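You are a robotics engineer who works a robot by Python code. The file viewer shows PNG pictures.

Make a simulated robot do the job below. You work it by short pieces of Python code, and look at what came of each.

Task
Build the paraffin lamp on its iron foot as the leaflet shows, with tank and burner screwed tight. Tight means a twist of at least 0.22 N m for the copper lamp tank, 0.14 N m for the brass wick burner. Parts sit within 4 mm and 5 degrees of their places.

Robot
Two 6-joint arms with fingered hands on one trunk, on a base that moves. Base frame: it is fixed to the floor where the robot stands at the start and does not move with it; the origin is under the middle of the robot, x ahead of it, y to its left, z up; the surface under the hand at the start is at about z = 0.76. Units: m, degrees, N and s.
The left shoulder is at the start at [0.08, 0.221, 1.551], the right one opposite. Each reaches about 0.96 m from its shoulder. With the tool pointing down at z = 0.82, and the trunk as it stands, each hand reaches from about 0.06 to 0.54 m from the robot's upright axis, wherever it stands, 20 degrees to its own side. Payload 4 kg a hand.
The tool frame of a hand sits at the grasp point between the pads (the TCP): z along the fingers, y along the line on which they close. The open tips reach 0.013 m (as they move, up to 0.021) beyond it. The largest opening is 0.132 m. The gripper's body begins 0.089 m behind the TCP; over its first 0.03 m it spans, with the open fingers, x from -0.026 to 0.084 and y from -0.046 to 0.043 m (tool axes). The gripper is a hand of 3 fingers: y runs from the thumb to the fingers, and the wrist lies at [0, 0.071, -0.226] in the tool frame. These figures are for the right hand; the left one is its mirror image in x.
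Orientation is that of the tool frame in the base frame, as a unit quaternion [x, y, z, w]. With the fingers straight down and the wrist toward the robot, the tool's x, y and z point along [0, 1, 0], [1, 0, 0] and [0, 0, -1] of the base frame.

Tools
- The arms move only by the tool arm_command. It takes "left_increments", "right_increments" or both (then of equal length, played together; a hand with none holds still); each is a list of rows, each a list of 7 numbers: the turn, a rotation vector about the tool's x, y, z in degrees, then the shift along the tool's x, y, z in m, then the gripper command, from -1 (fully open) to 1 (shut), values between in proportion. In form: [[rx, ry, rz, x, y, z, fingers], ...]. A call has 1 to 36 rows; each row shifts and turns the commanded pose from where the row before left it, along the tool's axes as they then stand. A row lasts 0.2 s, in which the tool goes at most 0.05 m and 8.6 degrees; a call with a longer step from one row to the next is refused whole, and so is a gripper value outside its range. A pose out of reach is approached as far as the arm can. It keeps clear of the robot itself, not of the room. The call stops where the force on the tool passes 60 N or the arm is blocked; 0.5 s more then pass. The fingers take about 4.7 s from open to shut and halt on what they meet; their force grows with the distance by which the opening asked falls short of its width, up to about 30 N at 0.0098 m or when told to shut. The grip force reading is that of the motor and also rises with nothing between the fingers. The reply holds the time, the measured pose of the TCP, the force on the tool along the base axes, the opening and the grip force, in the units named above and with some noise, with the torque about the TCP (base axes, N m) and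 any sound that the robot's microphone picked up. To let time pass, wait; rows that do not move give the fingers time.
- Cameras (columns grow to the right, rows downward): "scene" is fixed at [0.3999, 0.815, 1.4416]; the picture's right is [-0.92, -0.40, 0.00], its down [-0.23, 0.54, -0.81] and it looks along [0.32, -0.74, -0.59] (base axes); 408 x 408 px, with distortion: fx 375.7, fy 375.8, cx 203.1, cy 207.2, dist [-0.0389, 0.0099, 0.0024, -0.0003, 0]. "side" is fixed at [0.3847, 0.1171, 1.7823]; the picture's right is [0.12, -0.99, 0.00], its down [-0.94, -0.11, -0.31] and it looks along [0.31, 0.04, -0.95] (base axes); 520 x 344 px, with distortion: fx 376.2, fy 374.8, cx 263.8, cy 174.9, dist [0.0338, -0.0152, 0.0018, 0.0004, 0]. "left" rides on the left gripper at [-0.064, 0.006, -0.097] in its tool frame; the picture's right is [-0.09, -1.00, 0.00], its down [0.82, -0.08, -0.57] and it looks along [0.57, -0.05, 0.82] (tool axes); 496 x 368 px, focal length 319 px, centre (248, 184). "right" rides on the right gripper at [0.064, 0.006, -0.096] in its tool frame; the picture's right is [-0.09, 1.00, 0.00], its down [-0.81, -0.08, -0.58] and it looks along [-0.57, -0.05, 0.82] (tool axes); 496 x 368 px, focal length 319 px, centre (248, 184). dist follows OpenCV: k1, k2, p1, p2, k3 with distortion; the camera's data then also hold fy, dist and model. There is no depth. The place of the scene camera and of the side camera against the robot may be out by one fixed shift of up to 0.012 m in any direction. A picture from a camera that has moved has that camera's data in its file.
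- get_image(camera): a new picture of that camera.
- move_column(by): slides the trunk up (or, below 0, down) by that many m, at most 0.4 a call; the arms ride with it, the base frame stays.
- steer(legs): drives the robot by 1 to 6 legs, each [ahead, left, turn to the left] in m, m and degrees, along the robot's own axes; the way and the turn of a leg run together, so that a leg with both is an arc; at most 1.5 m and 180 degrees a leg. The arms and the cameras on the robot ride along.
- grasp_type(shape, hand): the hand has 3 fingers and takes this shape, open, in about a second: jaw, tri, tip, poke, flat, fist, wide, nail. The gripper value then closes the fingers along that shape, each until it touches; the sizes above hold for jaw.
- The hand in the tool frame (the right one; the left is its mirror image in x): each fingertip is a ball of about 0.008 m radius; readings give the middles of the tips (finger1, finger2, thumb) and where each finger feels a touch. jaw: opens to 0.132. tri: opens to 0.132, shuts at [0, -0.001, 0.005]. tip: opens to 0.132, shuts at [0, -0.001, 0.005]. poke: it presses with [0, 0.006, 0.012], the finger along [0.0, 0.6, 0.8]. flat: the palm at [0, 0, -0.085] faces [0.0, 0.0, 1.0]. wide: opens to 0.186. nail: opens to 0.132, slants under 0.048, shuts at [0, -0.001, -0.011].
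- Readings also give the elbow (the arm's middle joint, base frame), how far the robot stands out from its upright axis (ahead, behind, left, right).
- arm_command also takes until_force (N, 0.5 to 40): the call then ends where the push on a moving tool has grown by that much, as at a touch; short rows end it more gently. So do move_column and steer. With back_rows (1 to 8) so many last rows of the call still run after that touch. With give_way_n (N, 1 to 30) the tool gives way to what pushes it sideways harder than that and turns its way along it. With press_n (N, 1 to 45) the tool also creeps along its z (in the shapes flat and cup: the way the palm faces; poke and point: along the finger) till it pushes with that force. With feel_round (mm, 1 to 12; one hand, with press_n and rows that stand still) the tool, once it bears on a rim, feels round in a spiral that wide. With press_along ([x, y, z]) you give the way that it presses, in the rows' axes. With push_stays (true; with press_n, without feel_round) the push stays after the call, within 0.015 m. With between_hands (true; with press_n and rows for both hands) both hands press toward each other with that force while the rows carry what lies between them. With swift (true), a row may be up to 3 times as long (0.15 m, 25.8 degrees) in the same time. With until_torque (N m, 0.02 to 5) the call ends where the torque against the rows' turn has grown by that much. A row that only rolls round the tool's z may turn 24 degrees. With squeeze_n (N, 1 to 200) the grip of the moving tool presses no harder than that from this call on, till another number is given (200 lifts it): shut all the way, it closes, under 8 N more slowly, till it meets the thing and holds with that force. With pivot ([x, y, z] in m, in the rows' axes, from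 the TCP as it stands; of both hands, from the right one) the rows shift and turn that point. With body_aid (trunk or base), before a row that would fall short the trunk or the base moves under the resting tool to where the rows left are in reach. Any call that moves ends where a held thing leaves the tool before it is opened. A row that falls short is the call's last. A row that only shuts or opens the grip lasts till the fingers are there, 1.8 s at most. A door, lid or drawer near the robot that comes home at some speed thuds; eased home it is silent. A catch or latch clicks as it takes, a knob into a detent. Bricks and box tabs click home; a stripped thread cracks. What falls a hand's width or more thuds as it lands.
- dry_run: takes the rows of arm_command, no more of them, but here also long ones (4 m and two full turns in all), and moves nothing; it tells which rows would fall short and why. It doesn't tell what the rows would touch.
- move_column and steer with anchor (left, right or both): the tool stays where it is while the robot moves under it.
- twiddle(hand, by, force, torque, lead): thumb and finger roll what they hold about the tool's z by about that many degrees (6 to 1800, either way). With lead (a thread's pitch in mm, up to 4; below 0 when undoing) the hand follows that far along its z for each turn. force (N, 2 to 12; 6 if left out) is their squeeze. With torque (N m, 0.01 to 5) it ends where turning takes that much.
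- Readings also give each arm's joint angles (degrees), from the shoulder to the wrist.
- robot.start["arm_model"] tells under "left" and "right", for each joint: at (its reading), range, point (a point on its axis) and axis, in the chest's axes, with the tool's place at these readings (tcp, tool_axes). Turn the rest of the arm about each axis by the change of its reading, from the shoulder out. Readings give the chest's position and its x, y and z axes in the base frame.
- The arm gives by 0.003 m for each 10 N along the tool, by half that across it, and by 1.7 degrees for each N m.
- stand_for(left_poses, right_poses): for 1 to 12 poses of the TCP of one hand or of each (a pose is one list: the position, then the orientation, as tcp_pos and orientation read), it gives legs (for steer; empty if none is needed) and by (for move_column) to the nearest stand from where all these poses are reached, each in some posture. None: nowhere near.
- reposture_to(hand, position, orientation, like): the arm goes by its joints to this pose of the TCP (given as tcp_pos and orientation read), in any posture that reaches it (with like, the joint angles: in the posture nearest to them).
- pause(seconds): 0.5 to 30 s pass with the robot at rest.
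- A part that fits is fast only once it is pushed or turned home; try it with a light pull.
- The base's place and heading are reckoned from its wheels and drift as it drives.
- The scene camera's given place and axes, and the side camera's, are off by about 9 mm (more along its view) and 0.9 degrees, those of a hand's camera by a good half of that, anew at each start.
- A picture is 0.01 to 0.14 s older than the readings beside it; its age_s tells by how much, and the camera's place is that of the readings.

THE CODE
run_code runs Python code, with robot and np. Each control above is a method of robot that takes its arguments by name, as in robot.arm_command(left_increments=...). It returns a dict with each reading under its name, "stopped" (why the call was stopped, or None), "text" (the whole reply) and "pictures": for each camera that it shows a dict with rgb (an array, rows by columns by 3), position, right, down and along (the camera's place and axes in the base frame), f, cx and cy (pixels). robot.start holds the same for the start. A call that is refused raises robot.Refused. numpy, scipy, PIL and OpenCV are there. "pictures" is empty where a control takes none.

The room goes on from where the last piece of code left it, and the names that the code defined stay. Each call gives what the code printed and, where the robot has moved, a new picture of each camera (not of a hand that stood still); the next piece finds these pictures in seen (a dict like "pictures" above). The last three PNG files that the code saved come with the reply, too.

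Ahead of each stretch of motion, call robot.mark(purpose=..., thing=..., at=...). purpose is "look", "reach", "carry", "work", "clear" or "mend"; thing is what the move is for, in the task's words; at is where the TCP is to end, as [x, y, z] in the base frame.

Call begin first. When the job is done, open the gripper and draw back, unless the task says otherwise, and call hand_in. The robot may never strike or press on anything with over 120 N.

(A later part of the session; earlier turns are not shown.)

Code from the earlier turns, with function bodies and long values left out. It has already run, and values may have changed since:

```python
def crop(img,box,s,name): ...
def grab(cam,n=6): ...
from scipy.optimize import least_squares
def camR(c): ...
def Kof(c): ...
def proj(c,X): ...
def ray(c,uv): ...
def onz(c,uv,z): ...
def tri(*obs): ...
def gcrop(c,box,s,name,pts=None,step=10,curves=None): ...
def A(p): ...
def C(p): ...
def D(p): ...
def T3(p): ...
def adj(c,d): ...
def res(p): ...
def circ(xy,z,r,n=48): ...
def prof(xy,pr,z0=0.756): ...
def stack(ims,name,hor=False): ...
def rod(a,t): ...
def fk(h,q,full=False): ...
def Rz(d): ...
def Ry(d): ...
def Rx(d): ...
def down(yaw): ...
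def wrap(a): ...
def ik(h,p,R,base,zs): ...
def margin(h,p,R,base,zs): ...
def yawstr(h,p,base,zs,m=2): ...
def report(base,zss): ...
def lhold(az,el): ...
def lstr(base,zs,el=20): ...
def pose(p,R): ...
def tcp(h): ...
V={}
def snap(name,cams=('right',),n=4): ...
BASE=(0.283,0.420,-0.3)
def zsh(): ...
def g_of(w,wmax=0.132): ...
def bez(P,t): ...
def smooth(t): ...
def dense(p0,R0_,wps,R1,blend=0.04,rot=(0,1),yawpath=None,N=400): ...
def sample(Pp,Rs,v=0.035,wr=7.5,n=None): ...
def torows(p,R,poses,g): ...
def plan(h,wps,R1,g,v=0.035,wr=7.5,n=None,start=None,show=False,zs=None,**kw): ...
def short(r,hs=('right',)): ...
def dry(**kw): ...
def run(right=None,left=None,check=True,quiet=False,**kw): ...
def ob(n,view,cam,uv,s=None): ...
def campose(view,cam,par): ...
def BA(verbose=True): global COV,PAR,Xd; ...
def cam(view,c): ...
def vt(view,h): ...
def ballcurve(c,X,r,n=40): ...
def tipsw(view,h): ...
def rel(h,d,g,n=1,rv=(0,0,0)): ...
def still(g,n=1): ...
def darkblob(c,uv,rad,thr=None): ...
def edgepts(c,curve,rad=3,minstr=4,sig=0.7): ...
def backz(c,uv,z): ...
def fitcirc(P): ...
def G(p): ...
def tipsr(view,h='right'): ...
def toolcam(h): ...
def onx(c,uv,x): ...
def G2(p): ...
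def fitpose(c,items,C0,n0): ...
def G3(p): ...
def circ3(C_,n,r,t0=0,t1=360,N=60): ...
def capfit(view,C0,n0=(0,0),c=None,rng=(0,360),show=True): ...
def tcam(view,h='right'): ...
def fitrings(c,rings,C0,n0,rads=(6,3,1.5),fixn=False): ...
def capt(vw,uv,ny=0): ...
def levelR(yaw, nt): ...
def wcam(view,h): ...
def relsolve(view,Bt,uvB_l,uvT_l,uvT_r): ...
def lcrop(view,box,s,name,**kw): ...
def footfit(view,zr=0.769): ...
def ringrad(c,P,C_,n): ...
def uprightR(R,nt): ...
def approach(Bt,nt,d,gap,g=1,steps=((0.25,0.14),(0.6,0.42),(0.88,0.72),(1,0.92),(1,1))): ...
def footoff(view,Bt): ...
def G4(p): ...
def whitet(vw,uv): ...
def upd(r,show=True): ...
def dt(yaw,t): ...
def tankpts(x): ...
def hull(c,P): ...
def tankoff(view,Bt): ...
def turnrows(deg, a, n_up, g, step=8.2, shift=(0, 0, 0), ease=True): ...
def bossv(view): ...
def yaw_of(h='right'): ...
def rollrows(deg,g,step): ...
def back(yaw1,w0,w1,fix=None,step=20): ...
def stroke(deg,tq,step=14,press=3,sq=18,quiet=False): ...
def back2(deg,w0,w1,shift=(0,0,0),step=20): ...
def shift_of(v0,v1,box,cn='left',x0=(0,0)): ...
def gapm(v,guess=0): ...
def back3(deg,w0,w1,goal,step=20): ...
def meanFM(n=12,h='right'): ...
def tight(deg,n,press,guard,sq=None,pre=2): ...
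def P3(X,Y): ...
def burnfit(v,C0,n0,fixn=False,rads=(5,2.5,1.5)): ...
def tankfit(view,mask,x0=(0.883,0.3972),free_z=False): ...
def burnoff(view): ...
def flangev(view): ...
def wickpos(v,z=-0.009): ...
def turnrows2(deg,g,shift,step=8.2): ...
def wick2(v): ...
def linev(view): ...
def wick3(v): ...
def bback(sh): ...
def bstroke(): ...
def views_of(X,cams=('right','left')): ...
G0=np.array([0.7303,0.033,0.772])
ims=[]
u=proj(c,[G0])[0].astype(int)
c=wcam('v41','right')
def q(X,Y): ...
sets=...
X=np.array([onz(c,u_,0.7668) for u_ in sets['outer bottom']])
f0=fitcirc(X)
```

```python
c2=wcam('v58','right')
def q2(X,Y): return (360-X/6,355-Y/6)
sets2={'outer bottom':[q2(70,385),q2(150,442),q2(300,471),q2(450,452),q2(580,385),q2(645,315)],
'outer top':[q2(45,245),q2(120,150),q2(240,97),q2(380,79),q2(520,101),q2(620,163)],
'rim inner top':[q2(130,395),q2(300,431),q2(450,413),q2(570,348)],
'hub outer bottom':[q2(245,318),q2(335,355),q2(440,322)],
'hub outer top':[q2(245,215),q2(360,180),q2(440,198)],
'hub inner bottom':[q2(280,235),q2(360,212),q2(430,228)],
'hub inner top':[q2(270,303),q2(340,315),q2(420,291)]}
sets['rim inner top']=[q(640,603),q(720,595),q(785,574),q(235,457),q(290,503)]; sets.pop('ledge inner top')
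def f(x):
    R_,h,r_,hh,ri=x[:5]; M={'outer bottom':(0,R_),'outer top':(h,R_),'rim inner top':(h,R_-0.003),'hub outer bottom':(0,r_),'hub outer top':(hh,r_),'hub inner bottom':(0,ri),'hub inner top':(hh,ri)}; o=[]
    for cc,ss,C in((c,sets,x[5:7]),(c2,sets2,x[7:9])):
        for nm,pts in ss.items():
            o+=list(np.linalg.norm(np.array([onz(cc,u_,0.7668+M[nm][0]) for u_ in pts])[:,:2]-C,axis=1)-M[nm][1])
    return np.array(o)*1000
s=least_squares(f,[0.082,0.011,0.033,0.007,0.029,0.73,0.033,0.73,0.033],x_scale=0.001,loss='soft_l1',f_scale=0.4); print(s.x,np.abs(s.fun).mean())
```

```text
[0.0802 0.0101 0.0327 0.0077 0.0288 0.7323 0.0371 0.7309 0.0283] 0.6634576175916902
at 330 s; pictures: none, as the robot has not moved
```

```python
robot.mark(purpose="clear",thing="brass wick burner",at=[0.882,0.399,1.06])
p,R=tcp('right')
tgt=np.array([0.7303,0.033,0.825])
rows=plan('right',[p+[0,0,0.045],(0.82,0.28,1.06),(0.735,0.05,0.90),tgt],down(-140),-1,v=0.04,wr=8.2,blend=0.035,rot=(0.06,0.7),show=True)
for i,rw in enumerate(rows): rw[6]=float(np.interp(i,[0,11],[g_of(0.072),-1]))
bad=dry(right_increments=rows); print(bad)
if not bad:
    r=run(still(g_of(0.068),1),quiet=True); snap('v83',('right','left'))
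    robot.mark(purpose="reach",thing="brass shade ring",at=[0.7303,0.033,0.768])
    r=run(rows)
    r=upd(robot.grasp_type(shape='wide',hand='right'),False); short(r)
    snap('v84',('right','left','side','scene'))
    c=wcam('v84','right')
    gcrop(c,(0,0,496,368),2,'a.png',step=20,curves=[circ(G0,0.777,0.081),circ(G0,0.7745,0.0288)])
```

```text
[0.882  0.3998 1.0323] [ -15.   32.   59.   38. -102.   76.]
[0.8779 0.392  1.0556] [ -14.   30.   65.   39. -106.   79.]
[0.8612 0.3596 1.063 ] [ -11.   25.   75.   40. -107.   85.]
[0.8455 0.3294 1.0619] [  -8.   20.   82.   41. -106.   90.]
[0.8321 0.3033 1.0606] [  -5.   16.   88.   41. -104.   95.]
[0.8208 0.2794 1.055 ] [  -2.   13.   92.   40. -101.   99.]
[0.8118 0.2576 1.0442] [  1.  10.  94.  40. -97. 102.]
[0.8042 0.2373 1.0303] [  4.   7.  95.  39. -93. 105.]
[0.7966 0.2167 1.0159] [  6.   4.  96.  38. -88. 108.]
[0.7886 0.195  1.0008] [  9.   2.  96.  37. -83. 110.]
[0.7797 0.171  0.9842] [ 12.   0.  95.  36. -79. 113.]
[0.7692 0.1426 0.9644] [ 16.  -1.  94.  36. -74. 114.]
[0.7581 0.1125 0.9435] [ 21.  -2.  91.  37. -71. 112.]
[0.747  0.0824 0.9225] [ 26.  -1.  86.  38. -71. 106.]
[0.7372 0.0556 0.8973] [ 30.   0.  80.  40. -70.  99.]
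[0.7326 0.0415 0.8623] [ 32.   3.  71.  42. -67.  93.]
[0.7311 0.0358 0.8374] [ 33.   5.  64.  43. -64.  88.]
[0.7303 0.033  0.825 ] [ 34.   6.  60.  44. -62.  86.]
{}
t 335.0 stopped=None
right p=[0.7269 0.0346 0.822 ] yaw=-140.4 z=[-0.0028  0.0035 -1.    ] F=[-0.9, -0.1, 0.7] M=[-0.04, -0.02, 0.01] w=0.1313 gf=0.1 q=[33.6, 6.3, 0.0, 59.7, 44.6, -61.6, 86.1]
   tips [[0.0124, 0.0744, 0.0054], [-0.0119, 0.0738, 0.0055], [0.0, -0.0753, 0.0038]]
   right joints allow a turn about the tool's z of: [60.0, -290.0]
   trunk [-0.839, 0.001] base [0.2799, 0.4177, -0.3]
t 335.9 stopped=None
right p=[0.7271 0.0345 0.8222] yaw=-140.4 z=[-0.001   0.0027 -1.    ] F=[0.1, 0.1, -0.1] M=[0.01, -0.01, 0.01] w=0.1856 gf=0.2 q=[33.6, 6.3, 0.0, 59.7, 44.6, -61.5, 86.1]
   tips [[0.0118, 0.1007, -0.0118], [-0.0119, 0.1022, -0.0126], [0.0001, -0.1019, -0.0135]]
   trunk [-0.839, 0.001] base [0.2799, 0.4177, -0.3]
at 336 s; pictures: scene, right, side, a.png
```

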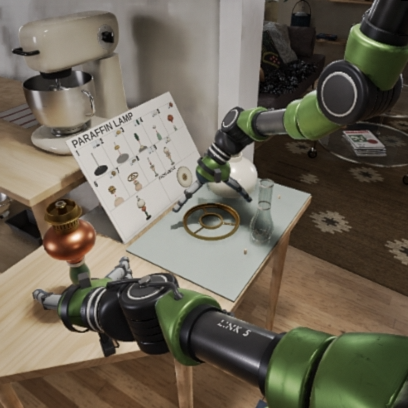

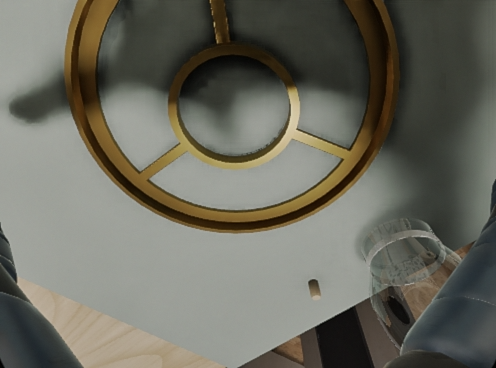

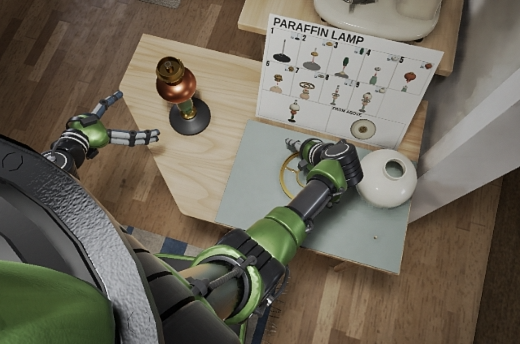

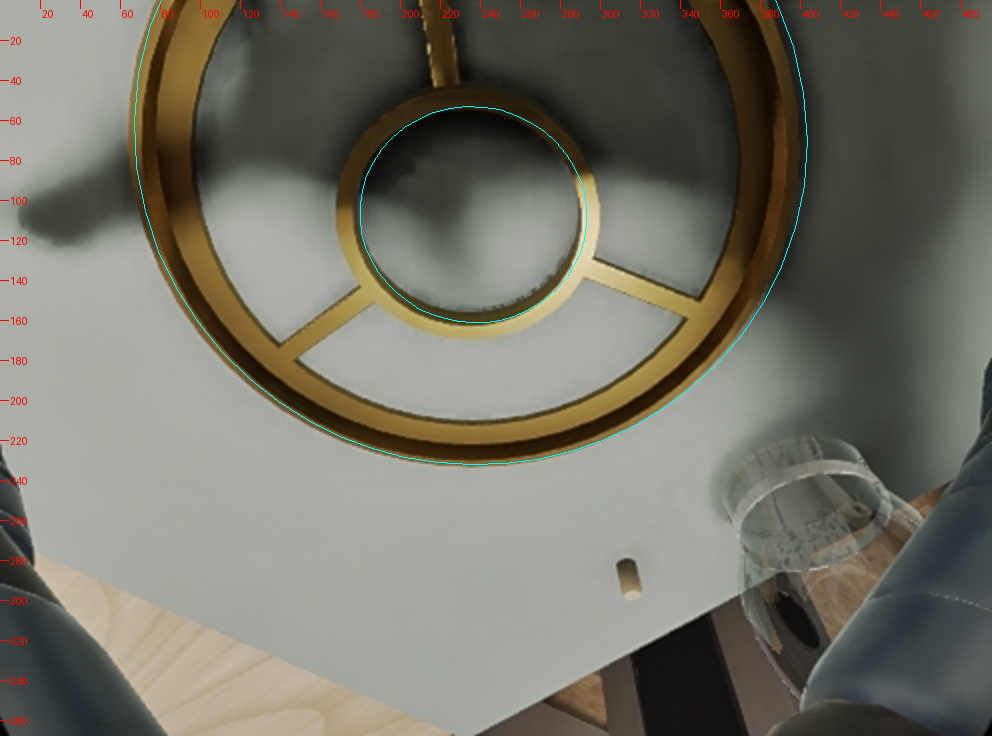

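```python
def circfit(c,xy,z,r,t0=0,t1=360,rads=(5,2),mask=None,minstr=6):
    x=np.r_[xy[0],xy[1],r]
    for rad in rads:
        t=np.radians(np.linspace(t0,t1,150)); cv=np.c_[x[0]+x[2]*np.cos(t),x[1]+x[2]*np.sin(t),np.full(150,z)]
        e=edgepts(c,cv,rad,minstr=minstr)
        if mask is not None: e=e[mask(e)]
        x,err=fitcirc(np.array([onz(c,u_,z) for u_ in e]))
    return x,round(err*1000,2),len(e)
c=wcam('v84','right')
G1=(0.7309,0.0339)
print(circfit(c,G1,0.777,0.0812,rads=(3,1.5)),circfit(c,G1,0.7745,0.0333,rads=(3,1.5)),circfit(c,G1,0.7668,0.0688,rads=(3,1.5)),circfit(c,G1,0.7745,0.0290,60,200,rads=(2,1.5)),circfit(c,G1,0.7668,0.0290,60,200,rads=(2,1.5)))
Gc=circfit(c,G1,0.777,0.0812,rads=(3,1.5))[0]
rows=plan('right',[(Gc[0],Gc[1],0.782)],down(-140),g_of(0.176,0.186),v=0.018)
r=run(rows)
snap('v85',('right',)); c=wcam('v85','right')
print(circfit(c,Gc,0.777,0.0812),circfit(c,Gc,0.7745,0.0333))
gcrop(c,(0,0,496,368),2,'a.png',step=20,curves=[circ(Gc,0.777,Gc[2]),circ(Gc,0.7745,0.029)])
```

```text
(array([0.7311, 0.0347, 0.0809]), np.float64(0.02), 107) (array([0.731 , 0.0345, 0.0335]), np.float64(0.01), 128) (array([0.7314, 0.0343, 0.0702]), np.float64(0.15), 103) (array([0.7311, 0.0346, 0.029 ]), np.float64(0.01), 150) (array([0.7315, 0.0343, 0.0292]), np.float64(0.03), 131)
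t 338.0 stopped=None
right p=[0.7313 0.0343 0.7822] yaw=-140.1 z=[-0.0017 -0.0036 -1.    ] F=[-0.4, 0.2, -0.5] M=[0.0, -0.03, -0.01] w=0.1752 gf=0.1 q=[33.1, 12.4, 0.0, 43.3, 49.2, -54.1, 77.2]
   tips [[0.0122, 0.0964, -0.0089], [-0.0117, 0.0968, -0.0087], [0.0001, -0.097, -0.0093]]
   right joints allow a turn about the tool's z of: [50.0, -40.0]
   trunk [-0.839, 0.001] base [0.2799, 0.4177, -0.3]
(array([0.7304, 0.0348, 0.0815]), np.float64(0.01), 113) (array([0.7305, 0.0346, 0.0336]), np.float64(0.02), 115)
at 338 s; pictures: scene, right, side, a.png
```

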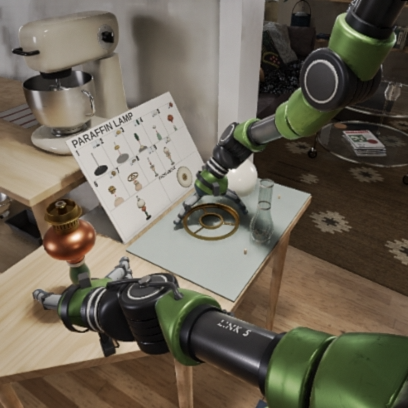

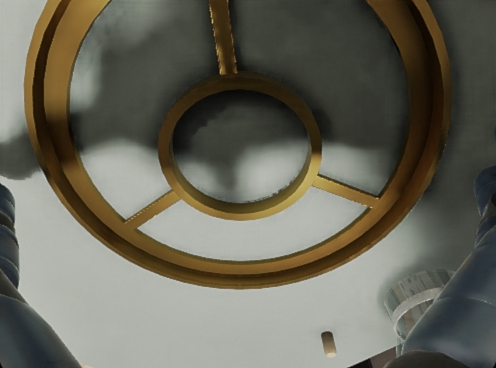

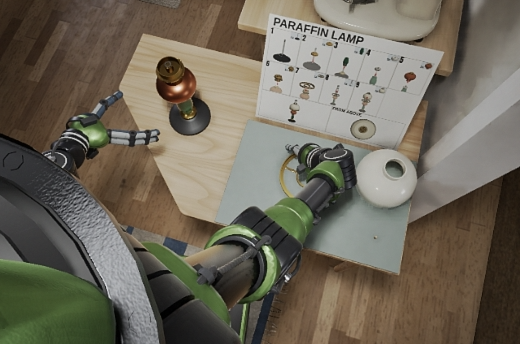

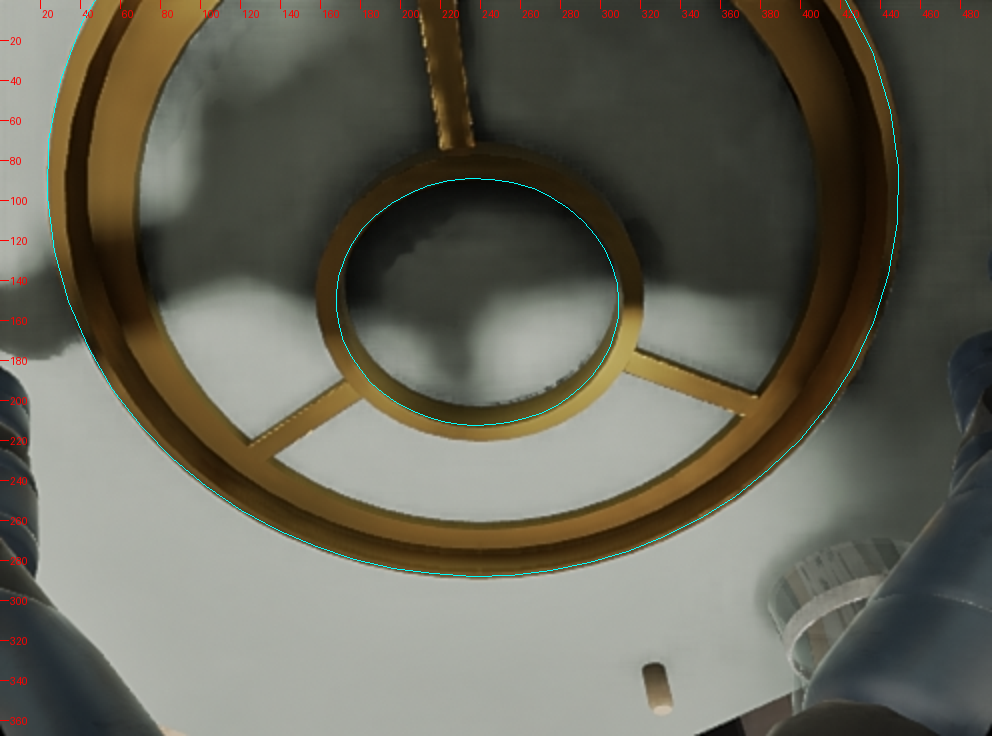

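```python
gw=g_of(0.168,0.186)
r=run(rel('right',(-0.0004,0.0003,-0.008),gw,n=2)+still(gw,5),press_n=2.5)
snap('v86',('right',)); c=wcam('v86','right')
print(circfit(c,Gc,0.7785,0.080),circfit(c,Gc,0.775,0.0333))
gcrop(c,(0,0,496,368),2,'a.png',step=20)
```

```text
t 339.7 stopped=None
right p=[0.7296 0.0343 0.769 ] yaw=-140.1 z=[-0.0017 -0.0036 -1.    ] F=[0.4, 0.1, 0.2] M=[0.02, 0.0, 0.0] w=0.1682 gf=0.0 q=[33.1, 15.0, 0.0, 36.7, 51.5, -51.6, 73.2]
   tips [[0.0119, 0.0922, -0.0071], [-0.0124, 0.0919, -0.0069], [0.0004, -0.0923, -0.0084]]
   left_mean force: [0.14, -0.04, 0.19]
   right_mean force: [0.03, -0.01, -0.35]
   right joints allow a turn about the tool's z of: [50.0, -20.0]
   trunk [-0.839, 0.001] base [0.2799, 0.4177, -0.3]
(array([0.7301, 0.0337, 0.0799]), np.float64(0.07), 102) (array([0.7299, 0.034 , 0.0333]), np.float64(0.05), 114)
at 340 s; pictures: scene, right, side, a.png
```

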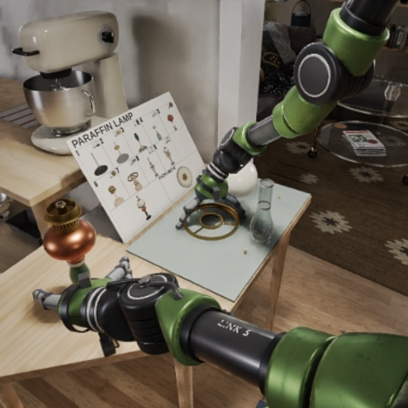

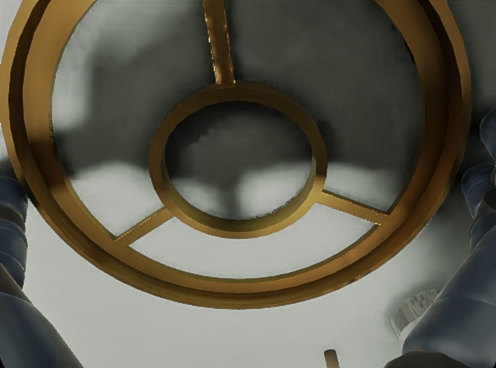

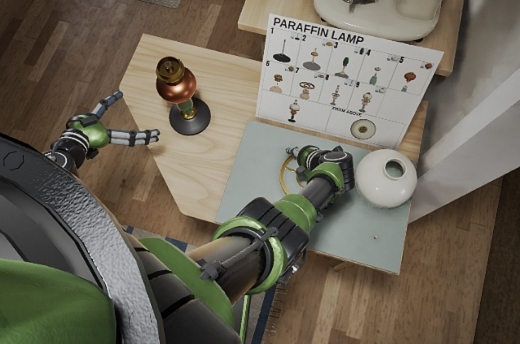

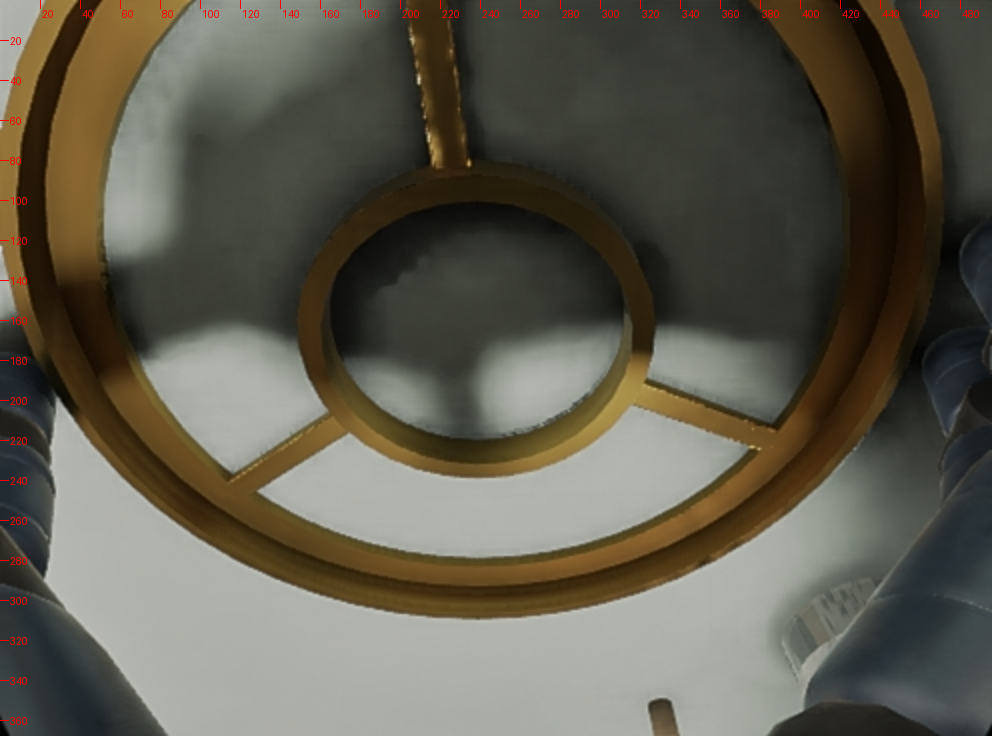

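```python
r=run(still(1,2),press_n=2.5,squeeze_n=9)
snap('v87',('right',)); c=wcam('v87','right')
print(circfit(c,Gc,0.7785,0.080),circfit(c,Gc,0.775,0.0333))
p,R=tcp('right')
RR=[(0.0082,0.0333,(0,360)),(0.0117,0.080,(-75,75))]
Cr0=R.T@(np.array([0.7301,0.034,0.7668])-p); nr0=R.T@[0,0,1]; print(Cr0,nr0)
print(fitrings(tcam('v87'),RR,Cr0,nr0))
```

```text
t 341.3 stopped=None
right p=[0.7311 0.0348 0.7724] yaw=-140.1 z=[-0.0042 -0.0091 -0.9999] F=[0.0, 0.2, 3.2] M=[-0.13, 0.17, -0.09] w=0.158 gf=8.8 q=[32.9, 14.4, 0.0, 38.4, 50.5, -52.0, 74.6]
   tips [[0.0122, 0.0833, -0.0006], [-0.0113, 0.0852, -0.0025], [0.0, -0.0868, -0.0042]]
   left_mean force: [-0.2, -0.25, 0.16]
   right_mean force: [-1.07, -0.31, 3.88]
   right_touch: [[0.011, 0.0798, -0.001], [-0.0091, 0.0789, -0.0029], [-0.0007, -0.0798, -0.0056]]
   right joints allow a turn about the tool's z of: [50.0, -20.0]
   trunk [-0.839, 0.001] base [0.2799, 0.4177, -0.3]
(array([0.7313, 0.0346, 0.08  ]), np.float64(0.01), 104) (array([0.731 , 0.0349, 0.0333]), np.float64(0.02), 121)
[-0.0001  0.0012  0.0056] [ 0.0042  0.0091 -0.9999]
(array([-0.0002, -0.    ,  0.0056]), array([-0.0006,  0.0099, -1.    ]), np.float64(0.010212716236985414), [54, 60])
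at 341 s; pictures: scene, right, side
```

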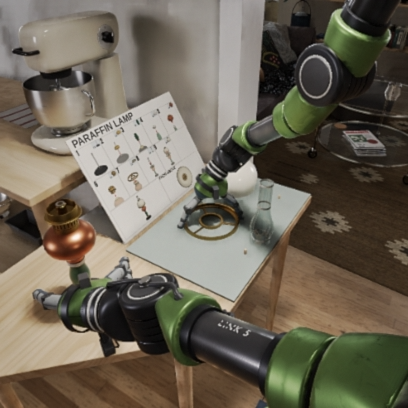

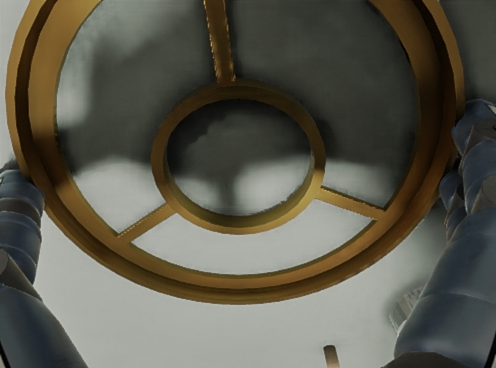

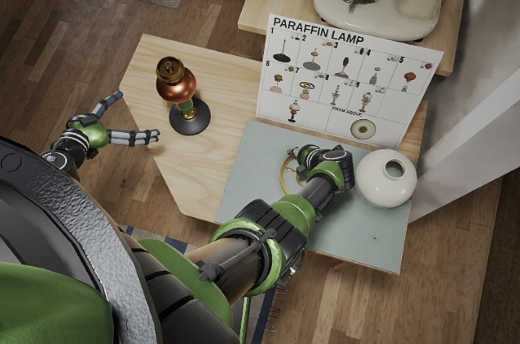

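```python
robot.mark(purpose="carry",thing="brass shade ring",at=[0.883,0.398,1.012])
r=run(plan('right',[tcp('right')[0]+[0,0,0.035]],tcp('right')[1],1,v=0.012))
snap('v88',('right',))
fr=fitrings(tcam('v88'),RR,Cr0,nr0); print(fr)
```

```text
t 342.8 stopped=stopped in row 5 (right hand): the held thing left the tool; the commanded pose is now the measured one
right p=[0.7306 0.0359 0.8048] yaw=-140.1 z=[-0.0017 -0.0036 -1.    ] F=[0.2, 0.3, -1.4] M=[0.01, -0.01, 0.02] w=0.1226 gf=0.1 q=[33.1, 8.6, 0.0, 53.7, 46.0, -58.5, 83.0]
   tips [[0.0116, 0.0667, 0.0065], [-0.0123, 0.0713, 0.0062], [-0.0002, -0.0735, 0.0032]]
   right joints allow a turn about the tool's z of: [50.0, -70.0]
   stopped in row 5 (right hand): the held thing left the tool; the commanded pose is now the measured one
   trunk [-0.839, 0.001] base [0.2799, 0.4177, -0.3]
(array([0.0031, 0.0009, 0.0029]), array([-0.0849,  0.0017, -0.9964]), np.float64(0.13998776741724894), [19, 7])
at 343 s; pictures: scene, right, side
```

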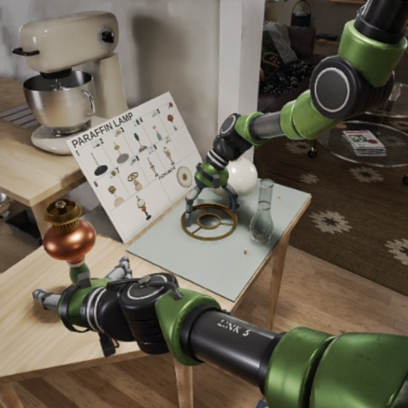

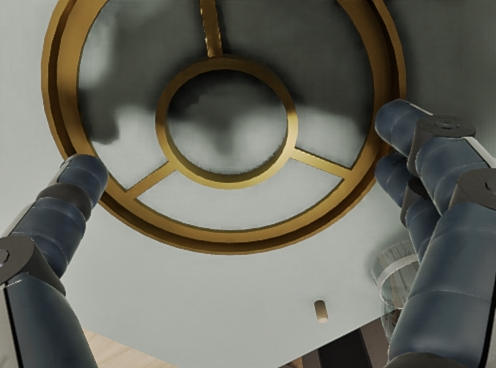

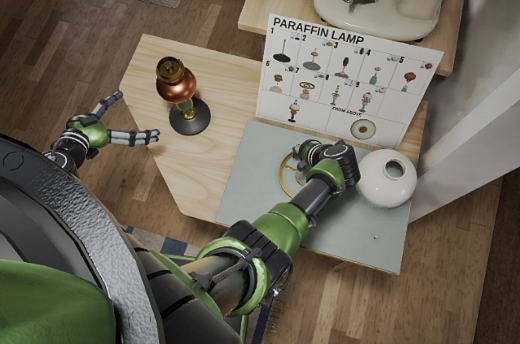

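```python
c=wcam('v88','right'); G2=circfit(c,(0.7345,0.0375),0.7785,0.080,rads=(10,4,2)); print(G2,circfit(c,G2[0],0.775,0.0333))
ims=[]
for v in('v85','v86','v87'):
    ct=tcam(v); tips=np.array(V[v]['st']['right_fingertips']); t=tips[2]
    ball=circ3(t,(np.asarray(ct['position'])-t)/np.linalg.norm(np.asarray(ct['position'])-t),0.008)
    t2=t+[0,0,-0.02]; ball2=circ3(t2,(np.asarray(ct['position'])-t2)/np.linalg.norm(np.asarray(ct['position'])-t2),0.008)
    ct['rgb']=np.clip(ct['rgb'].astype(float)*1.8,0,255).astype(np.uint8)
    ims.append(gcrop(ct,(-30,130,90,368),3.5,'a.png',curves=[ball,ball2],step=0))
stack(ims,'a.png',True)
ims=[]
for v in('v85','v86','v87'):
    ct=tcam(v); tips=np.array(V[v]['st']['right_fingertips']); t=tips[1]
    ball=circ3(t,(np.asarray(ct['position'])-t)/np.linalg.norm(np.asarray(ct['position'])-t),0.008)
    t2=t+[0,0,-0.02]; ball2=circ3(t2,(np.asarray(ct['position'])-t2)/np.linalg.norm(np.asarray(ct['position'])-t2),0.008)
    ct['rgb']=np.clip(ct['rgb'].astype(float)*1.8,0,255).astype(np.uint8)
    ims.append(gcrop(ct,(400,80,520,340),3.5,'b.png',curves=[ball,ball2],step=0))
stack(ims,'b.png',True)
c=cam('v84','scene'); gcrop(c,(165,140,265,250),8,'c.png',step=0)
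```

```text
(array([0.7345, 0.0399, 0.0775]), np.float64(0.26), 88) (array([0.7355, 0.0385, 0.033 ]), np.float64(0.01), 115)
at 343 s; pictures: a.png, b.png, c.png
```

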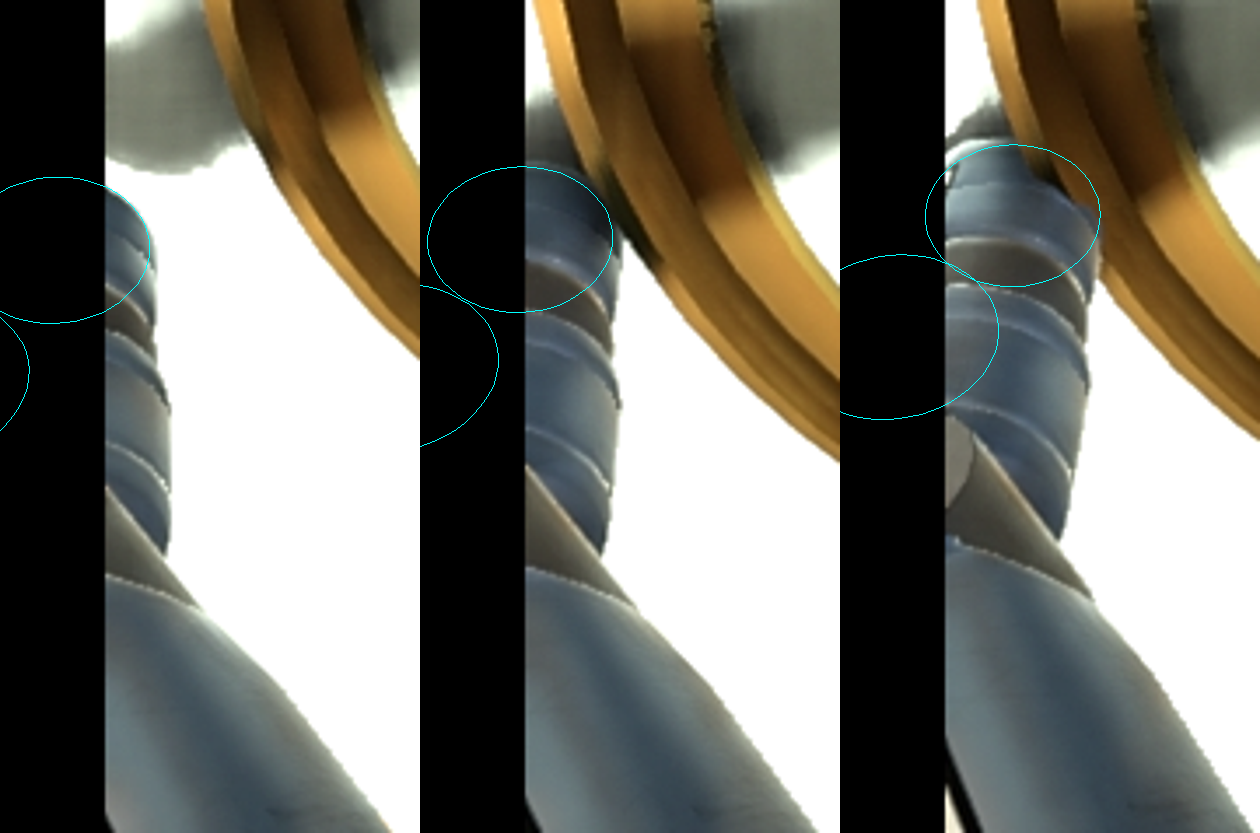

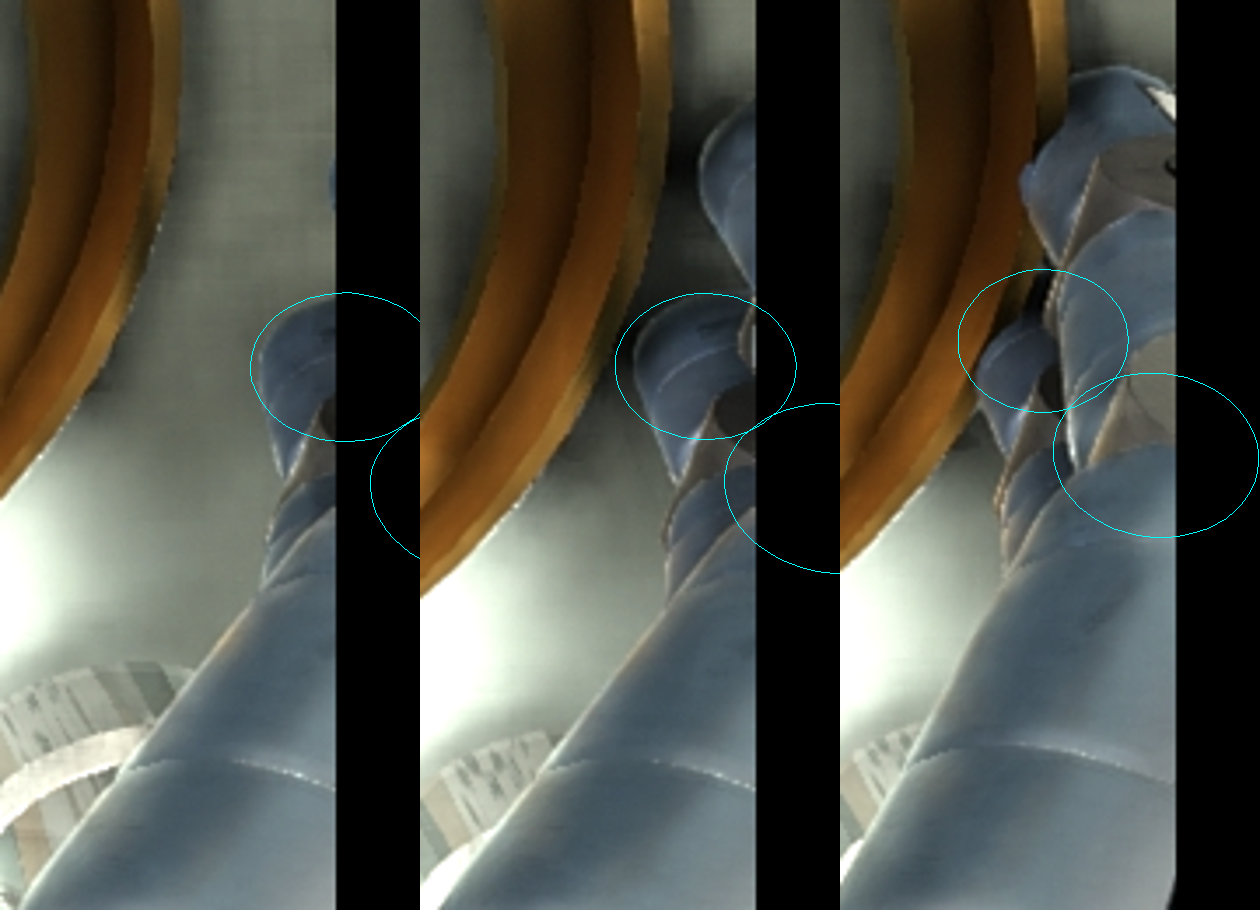

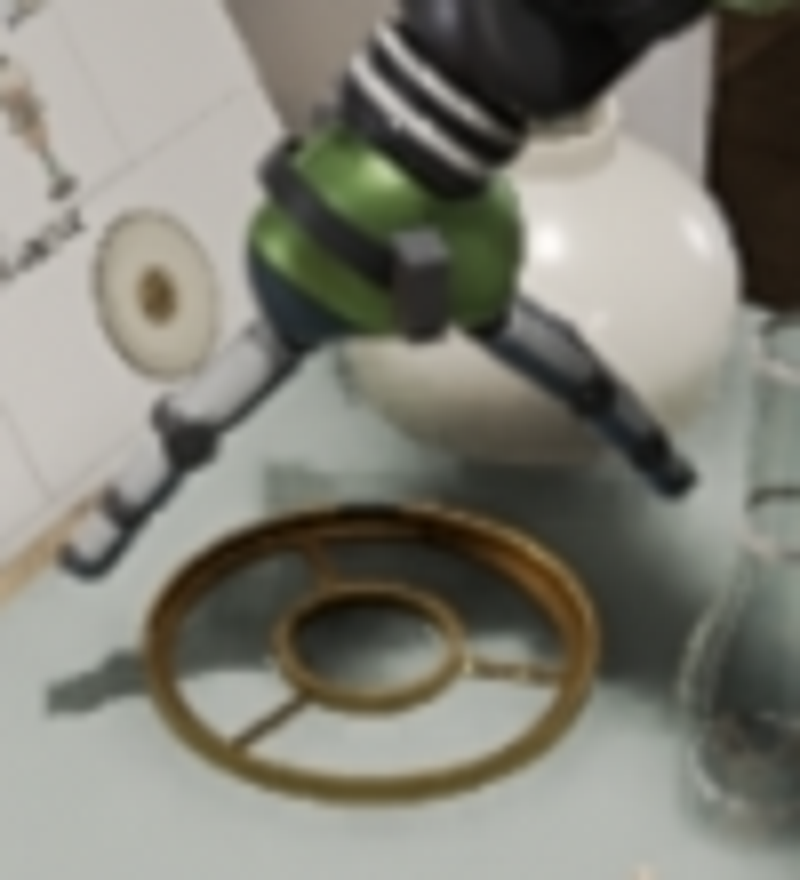

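```python
for v,uv in(('v87',(494,126)),('v53',(464,122)),('v88',(453,128)),('v61',(441,123)),('v54',(438,123)),('v71',(381,123)),('v51',(377,133))):
    ct=tcam(v); t=np.array(V[v]['st']['right_fingertips'])[0]; J=onx(ct,uv,0.021); d=t-J
    print(v,V[v]['st']['right_width'],t,J,'len %.4f lean %.0f'%(np.hypot(d[1],d[2]),np.degrees(np.arctan2(-d[1],d[2]))))
c=wcam('v88','right'); G2=np.array([0.7355,0.0385])
for uv in((208,15),(340,172),(135,188)):
    X=onz(c,uv,0.770); print(np.degrees(np.arctan2(X[1]-G2[1],X[0]-G2[0])))
for y in(-115,-120,-125,-130,-135):
    R=down(y); pp=np.r_[G2,0.780]-0.024*R[:,1]; s=ik('right',pp,R,BASE,zsh()); print(y,pp,None if s is None else s[0].round())
# hub height from the close picture
c=wcam('v86','right')
b=circfit(c,(0.7299,0.034),0.7668,0.029,70,190,rads=(4,2)); print(b)
ct=tcam('v86'); gcrop(ct,(140,190,340,320),5,'a.png')
for nm,uv in(('hub bottom far',(238,219.3)),('hub top inner far',(238,231.5)),('hub top inner near',(238,101)),):
    print(nm,[onz(ct,uv,z).round(4) for z in(0.003,-0.005,-0.006)])
```

```text
v87 0.158 [ 0.0122  0.0833 -0.0006] [ 0.021   0.0758 -0.0229] len 0.0235 lean -19
v53 0.1318 [0.0125 0.0737 0.0051] [ 0.021   0.0697 -0.0188] len 0.0242 lean -10
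v88 0.1226 [0.0116 0.0667 0.0065] [ 0.021   0.0649 -0.0219] len 0.0285 lean -4
v61 0.1069 [0.0117 0.0618 0.006 ] [ 0.021   0.0634 -0.0181] len 0.0242 lean 4
v54 0.0925 [0.0121 0.0553 0.0053] [ 0.021   0.0626 -0.018 ] len 0.0244 lean 17
v71 0.0491 [0.0118 0.033  0.0056] [ 0.021   0.0469 -0.0146] len 0.0245 lean 35
v51 0.0482 [ 0.012   0.0316 -0.0108] [ 0.021   0.0436 -0.0209] len 0.0157 lean 50
-47.999503874551074
-168.9593757614303
68.47306841413535
-115 [0.7456 0.0603 0.78  ] [ 29.  21.  30.  46. -63.  59.]
-120 [0.7475 0.0593 0.78  ] [ 29.  19.  32.  47. -61.  63.]
-125 [0.7493 0.0582 0.78  ] [ 29.  18.  34.  48. -59.  67.]
-130 [0.7509 0.0569 0.78  ] [ 29.  17.  36.  49. -56.  70.]
-135 [0.7525 0.0555 0.78  ] [ 29.  16.  37.  50. -54.  74.]
(array([0.7296, 0.0355, 0.0278]), np.float64(0.14), 143)
hub bottom far [array([-0.0292, -0.0037,  0.003 ]), array([-0.0222, -0.0028, -0.005 ]), array([-0.0213, -0.0026, -0.006 ])]
hub top inner far [array([-0.0366, -0.0045,  0.003 ]), array([-0.0291, -0.0035, -0.005 ]), array([-0.0282, -0.0034, -0.006 ])]
hub top inner near [array([0.0258, 0.0025, 0.003 ]), array([ 0.0288,  0.003 , -0.005 ]), array([ 0.0291,  0.003 , -0.006 ])]
at 343 s; pictures: a.png
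```

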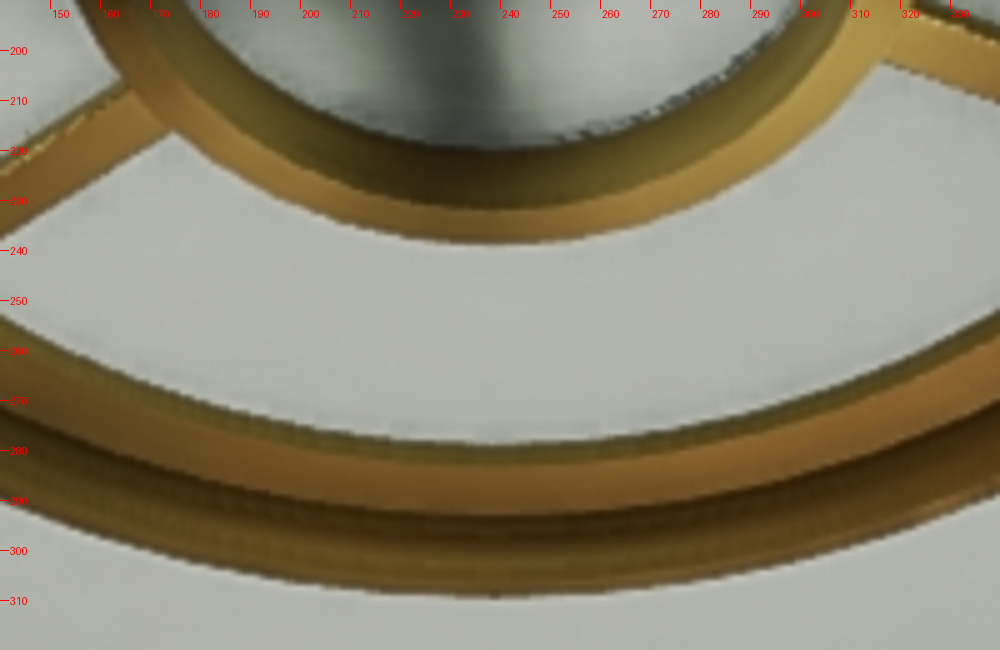

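```python
R1=down(-120); pp=np.r_[G2,0.7875]-0.0242*R1[:,1]
robot.mark(purpose="mend",thing="brass shade ring",at=[float(pp[0]),float(pp[1]),0.781])
gw=g_of(0.122,0.186)
rows=plan('right',[np.r_[pp[:2],0.804],pp],R1,gw,v=0.012,blend=0.008,rot=(0,0.6))
r=run(rows)
snap('v89',('right',)); c=wcam('v89','right')
f1=circfit(c,G2,0.775,0.0333); print(f1,circfit(c,f1[0],0.7785,0.080,rads=(3,2)))
p,R=tcp('right'); print('ring in tool',R.T@(np.r_[f1[0][:2],0.7668]-p))
gcrop(c,(0,0,496,368),2,'a.png',step=20,curves=[circ(f1[0],0.775,0.0333)])
```

```text
t 345.5 stopped=None
right p=[0.7471 0.0585 0.7895] yaw=-120.1 z=[ 0.0005  0.0019 -1.    ] F=[0.3, -0.9, 0.2] M=[-0.02, 0.01, -0.02] w=0.1221 gf=0.0 q=[29.5, 16.8, 0.0, 38.5, 45.8, -63.9, 66.0]
   tips [[0.012, 0.0688, 0.0049], [-0.012, 0.0684, 0.0049], [0.0003, -0.0699, 0.0039]]
   right joints allow a turn about the tool's z of: [70.0, -30.0]
   trunk [-0.839, 0.001] base [0.2799, 0.4177, -0.3]
(array([0.7354, 0.0367, 0.0332]), np.float64(0.01), 90) (array([0.7357, 0.0367, 0.0797]), np.float64(0.01), 78)
ring in tool [0.0008 0.0247 0.0227]
at 346 s; pictures: scene, right, side, a.png
```

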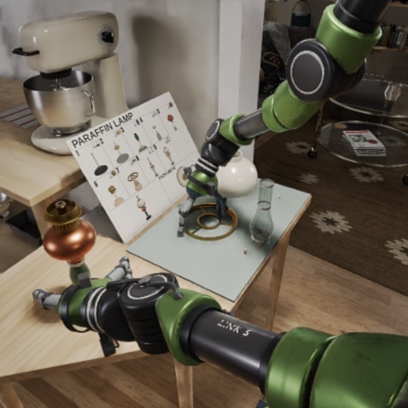

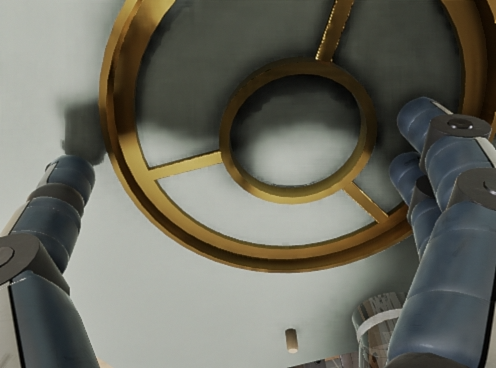

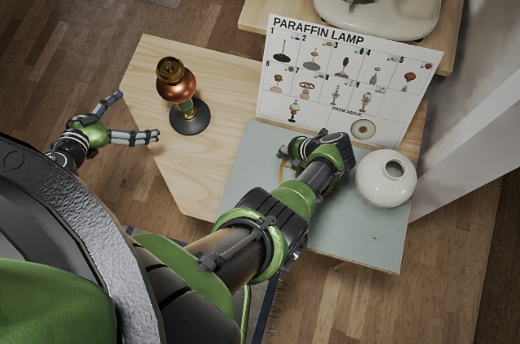

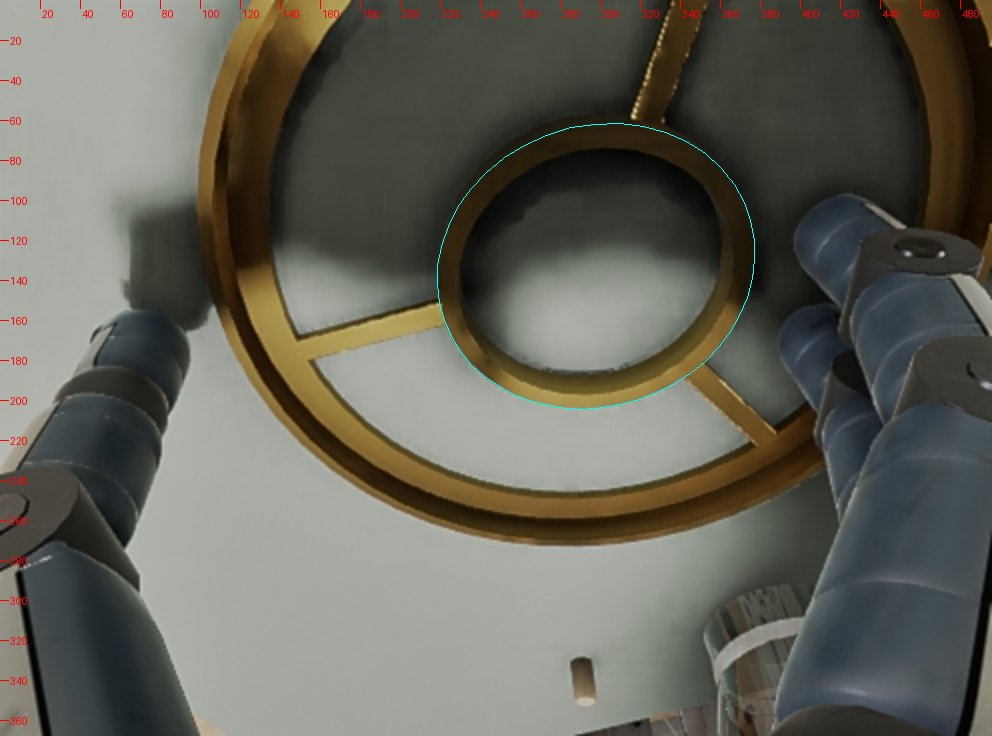

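```python
gw=g_of(0.118,0.186); p,R=tcp('right')
r=run(rel('right',R@[0.0006,0.0003,0]+np.array([0,0,-0.006]),gw,n=2)+still(gw,5),press_n=4)
if r['right_ft_force'][2]>1.5:
    r=run(still(1,2),press_n=4,squeeze_n=9)
snap('v90',('right',)); c=wcam('v90','right')
f1=circfit(c,f1[0],0.775,0.0333); print(f1,circfit(c,f1[0],0.7785,0.080,rads=(3,2)))
p,R=tcp('right'); Cr0=R.T@(np.r_[f1[0][:2],0.7668]-p); nr0=R.T@[0,0,1]; print(Cr0,nr0)
RR=[(0.008,0.0333,(-75,110)),(0.0117,0.080,(-25,130)),(0.008,0.029,(110,250))]
fr=fitrings(tcam('v90'),RR,Cr0,nr0,rads=(3,2,1.5)); print(fr)
gcrop(tcam('v90'),(0,0,496,368),2,'a.png',step=20,curves=[circ3(fr[0]+dz*fr[1],fr[1],r_,*rg) for dz,r_,rg in RR])
```

```text
t 347.3 stopped=None
right p=[0.7479 0.0582 0.7806] yaw=-120.3 z=[ 0.0009 -0.0044 -1.    ] F=[0.2, 1.0, 4.7] M=[-0.15, 0.08, -0.01] w=0.1177 gf=0.0 q=[29.3, 19.9, 0.0, 31.4, 47.2, -60.9, 62.9]
   tips [[0.0116, 0.0667, 0.0045], [-0.0122, 0.0673, 0.0047], [-0.0003, -0.0674, 0.0034]]
   left_mean force: [0.03, -0.02, -0.14]
   right_mean force: [-0.06, 0.82, 3.15]
   right_touch: [[0.0115, 0.0716, 0.0123], [-0.0112, 0.0704, 0.0132], [-0.0006, -0.0681, 0.0119]]
   right joints allow a turn about the tool's z of: [60.0, -10.0]
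   trunk [-0.839, 0.001] base [0.2799, 0.4177, -0.3]
t 349.3 stopped=None
right p=[0.7492 0.0569 0.7814] yaw=-120.3 z=[ 0.0004 -0.0063 -1.    ] F=[-1.0, -0.2, 3.0] M=[-0.2, 0.11, -0.01] w=0.1029 gf=9.4 q=[29.3, 19.7, 0.0, 31.9, 46.9, -61.0, 63.2]
   tips [[0.0127, 0.0605, 0.0045], [-0.0122, 0.0595, 0.0055], [0.0, -0.062, 0.0036]]
   left_mean force: [-0.4, 0.36, 0.12]
   right_mean force: [-0.59, 0.02, 4.62]
   right_touch: [[0.0096, 0.0598, 0.0087], [-0.0107, 0.056, 0.0053], [0.0007, -0.0551, 0.0032]]
   right joints allow a turn about the tool's z of: [60.0, -10.0]
   trunk [-0.839, 0.001] base [0.2799, 0.4177, -0.3]
(array([0.7351, 0.0366, 0.0336]), np.float64(0.04), 94) (array([0.7355, 0.0369, 0.0806]), np.float64(0.02), 78)
[-0.002   0.0245  0.0147] [ 0.0035  0.0053 -1.    ]
(array([-0.0013,  0.0244,  0.0134]), array([-0.0051,  0.0103, -0.9999]), np.float64(0.09440055652472357), [53, 30, 58])
at 349 s; pictures: scene, right, side, a.png
```

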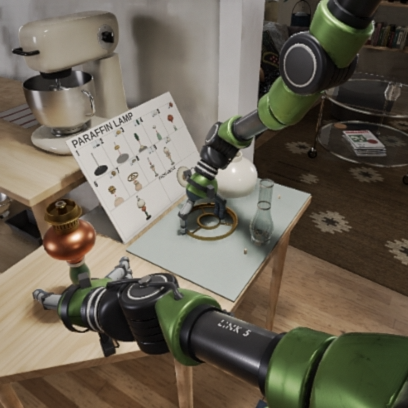

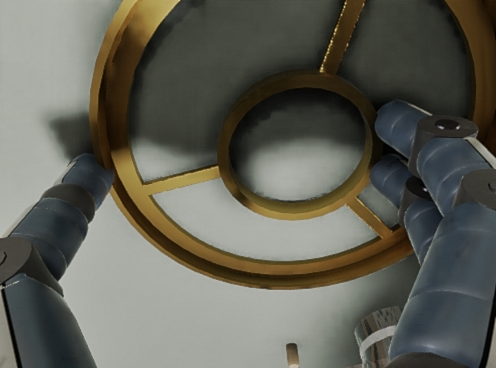

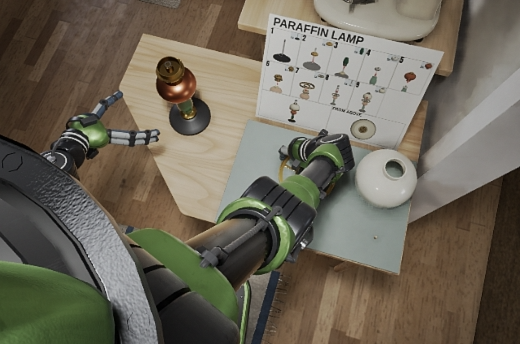

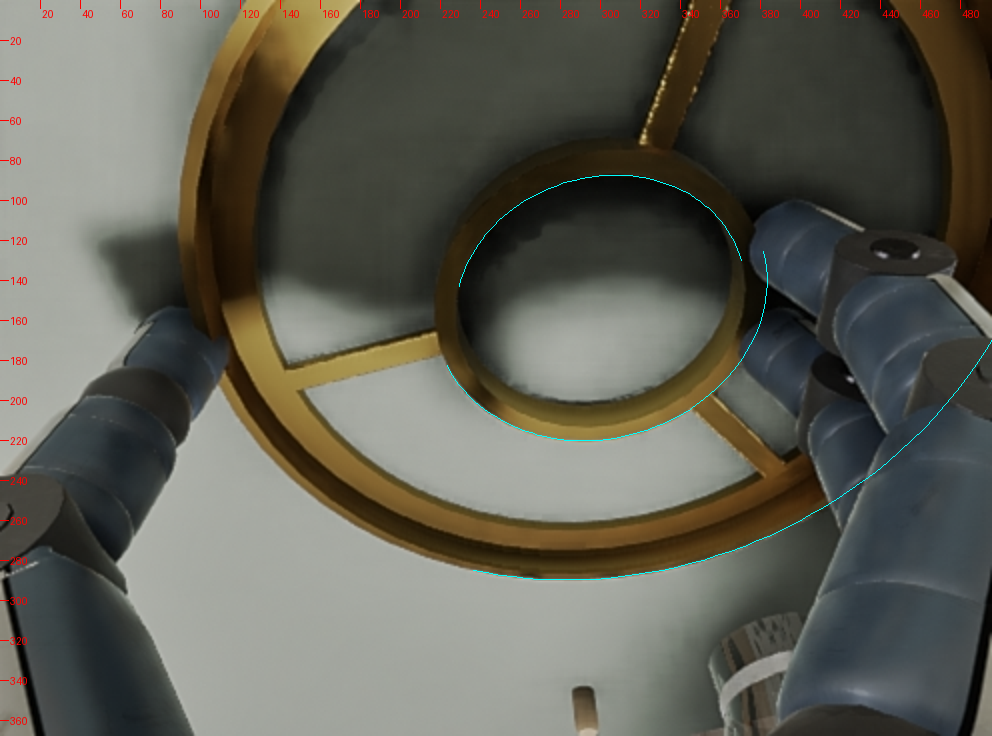

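```python
robot.mark(purpose="carry",thing="brass shade ring",at=[0.895,0.419,1.021])
r=run(plan('right',[tcp('right')[0]+[0,0,0.03]],tcp('right')[1],1,v=0.008))
snap('v91',('right',))
fr=fitrings(tcam('v91'),RR,fr[0],fr[1],rads=(5,2,1.5)); print(fr)
```

```text
t 350.9 stopped=None
right p=[0.7464 0.057  0.807 ] yaw=-120.1 z=[ 0. -0. -1.] F=[-0.2, -0.9, -1.3] M=[-0.02, 0.0, 0.0] w=0.1019 gf=8.9 q=[29.7, 13.7, 0.0, 47.1, 44.1, -68.0, 70.2]
   tips [[0.0121, 0.0591, 0.0057], [-0.0122, 0.0595, 0.0055], [0.0, -0.062, 0.0036]]
   right_touch: [[0.0093, 0.0543, 0.005], [-0.0103, 0.0547, 0.0047], [0.0007, -0.0552, 0.0018]]
   right joints allow a turn about the tool's z of: [70.0, -50.0]
   trunk [-0.839, 0.001] base [0.2799, 0.4177, -0.3]
(array([-0.0013,  0.0242,  0.0131]), array([ 0.0047,  0.0096, -0.9999]), np.float64(0.0912303022940382), [50, 31, 60])
at 351 s; pictures: scene, right, side
```

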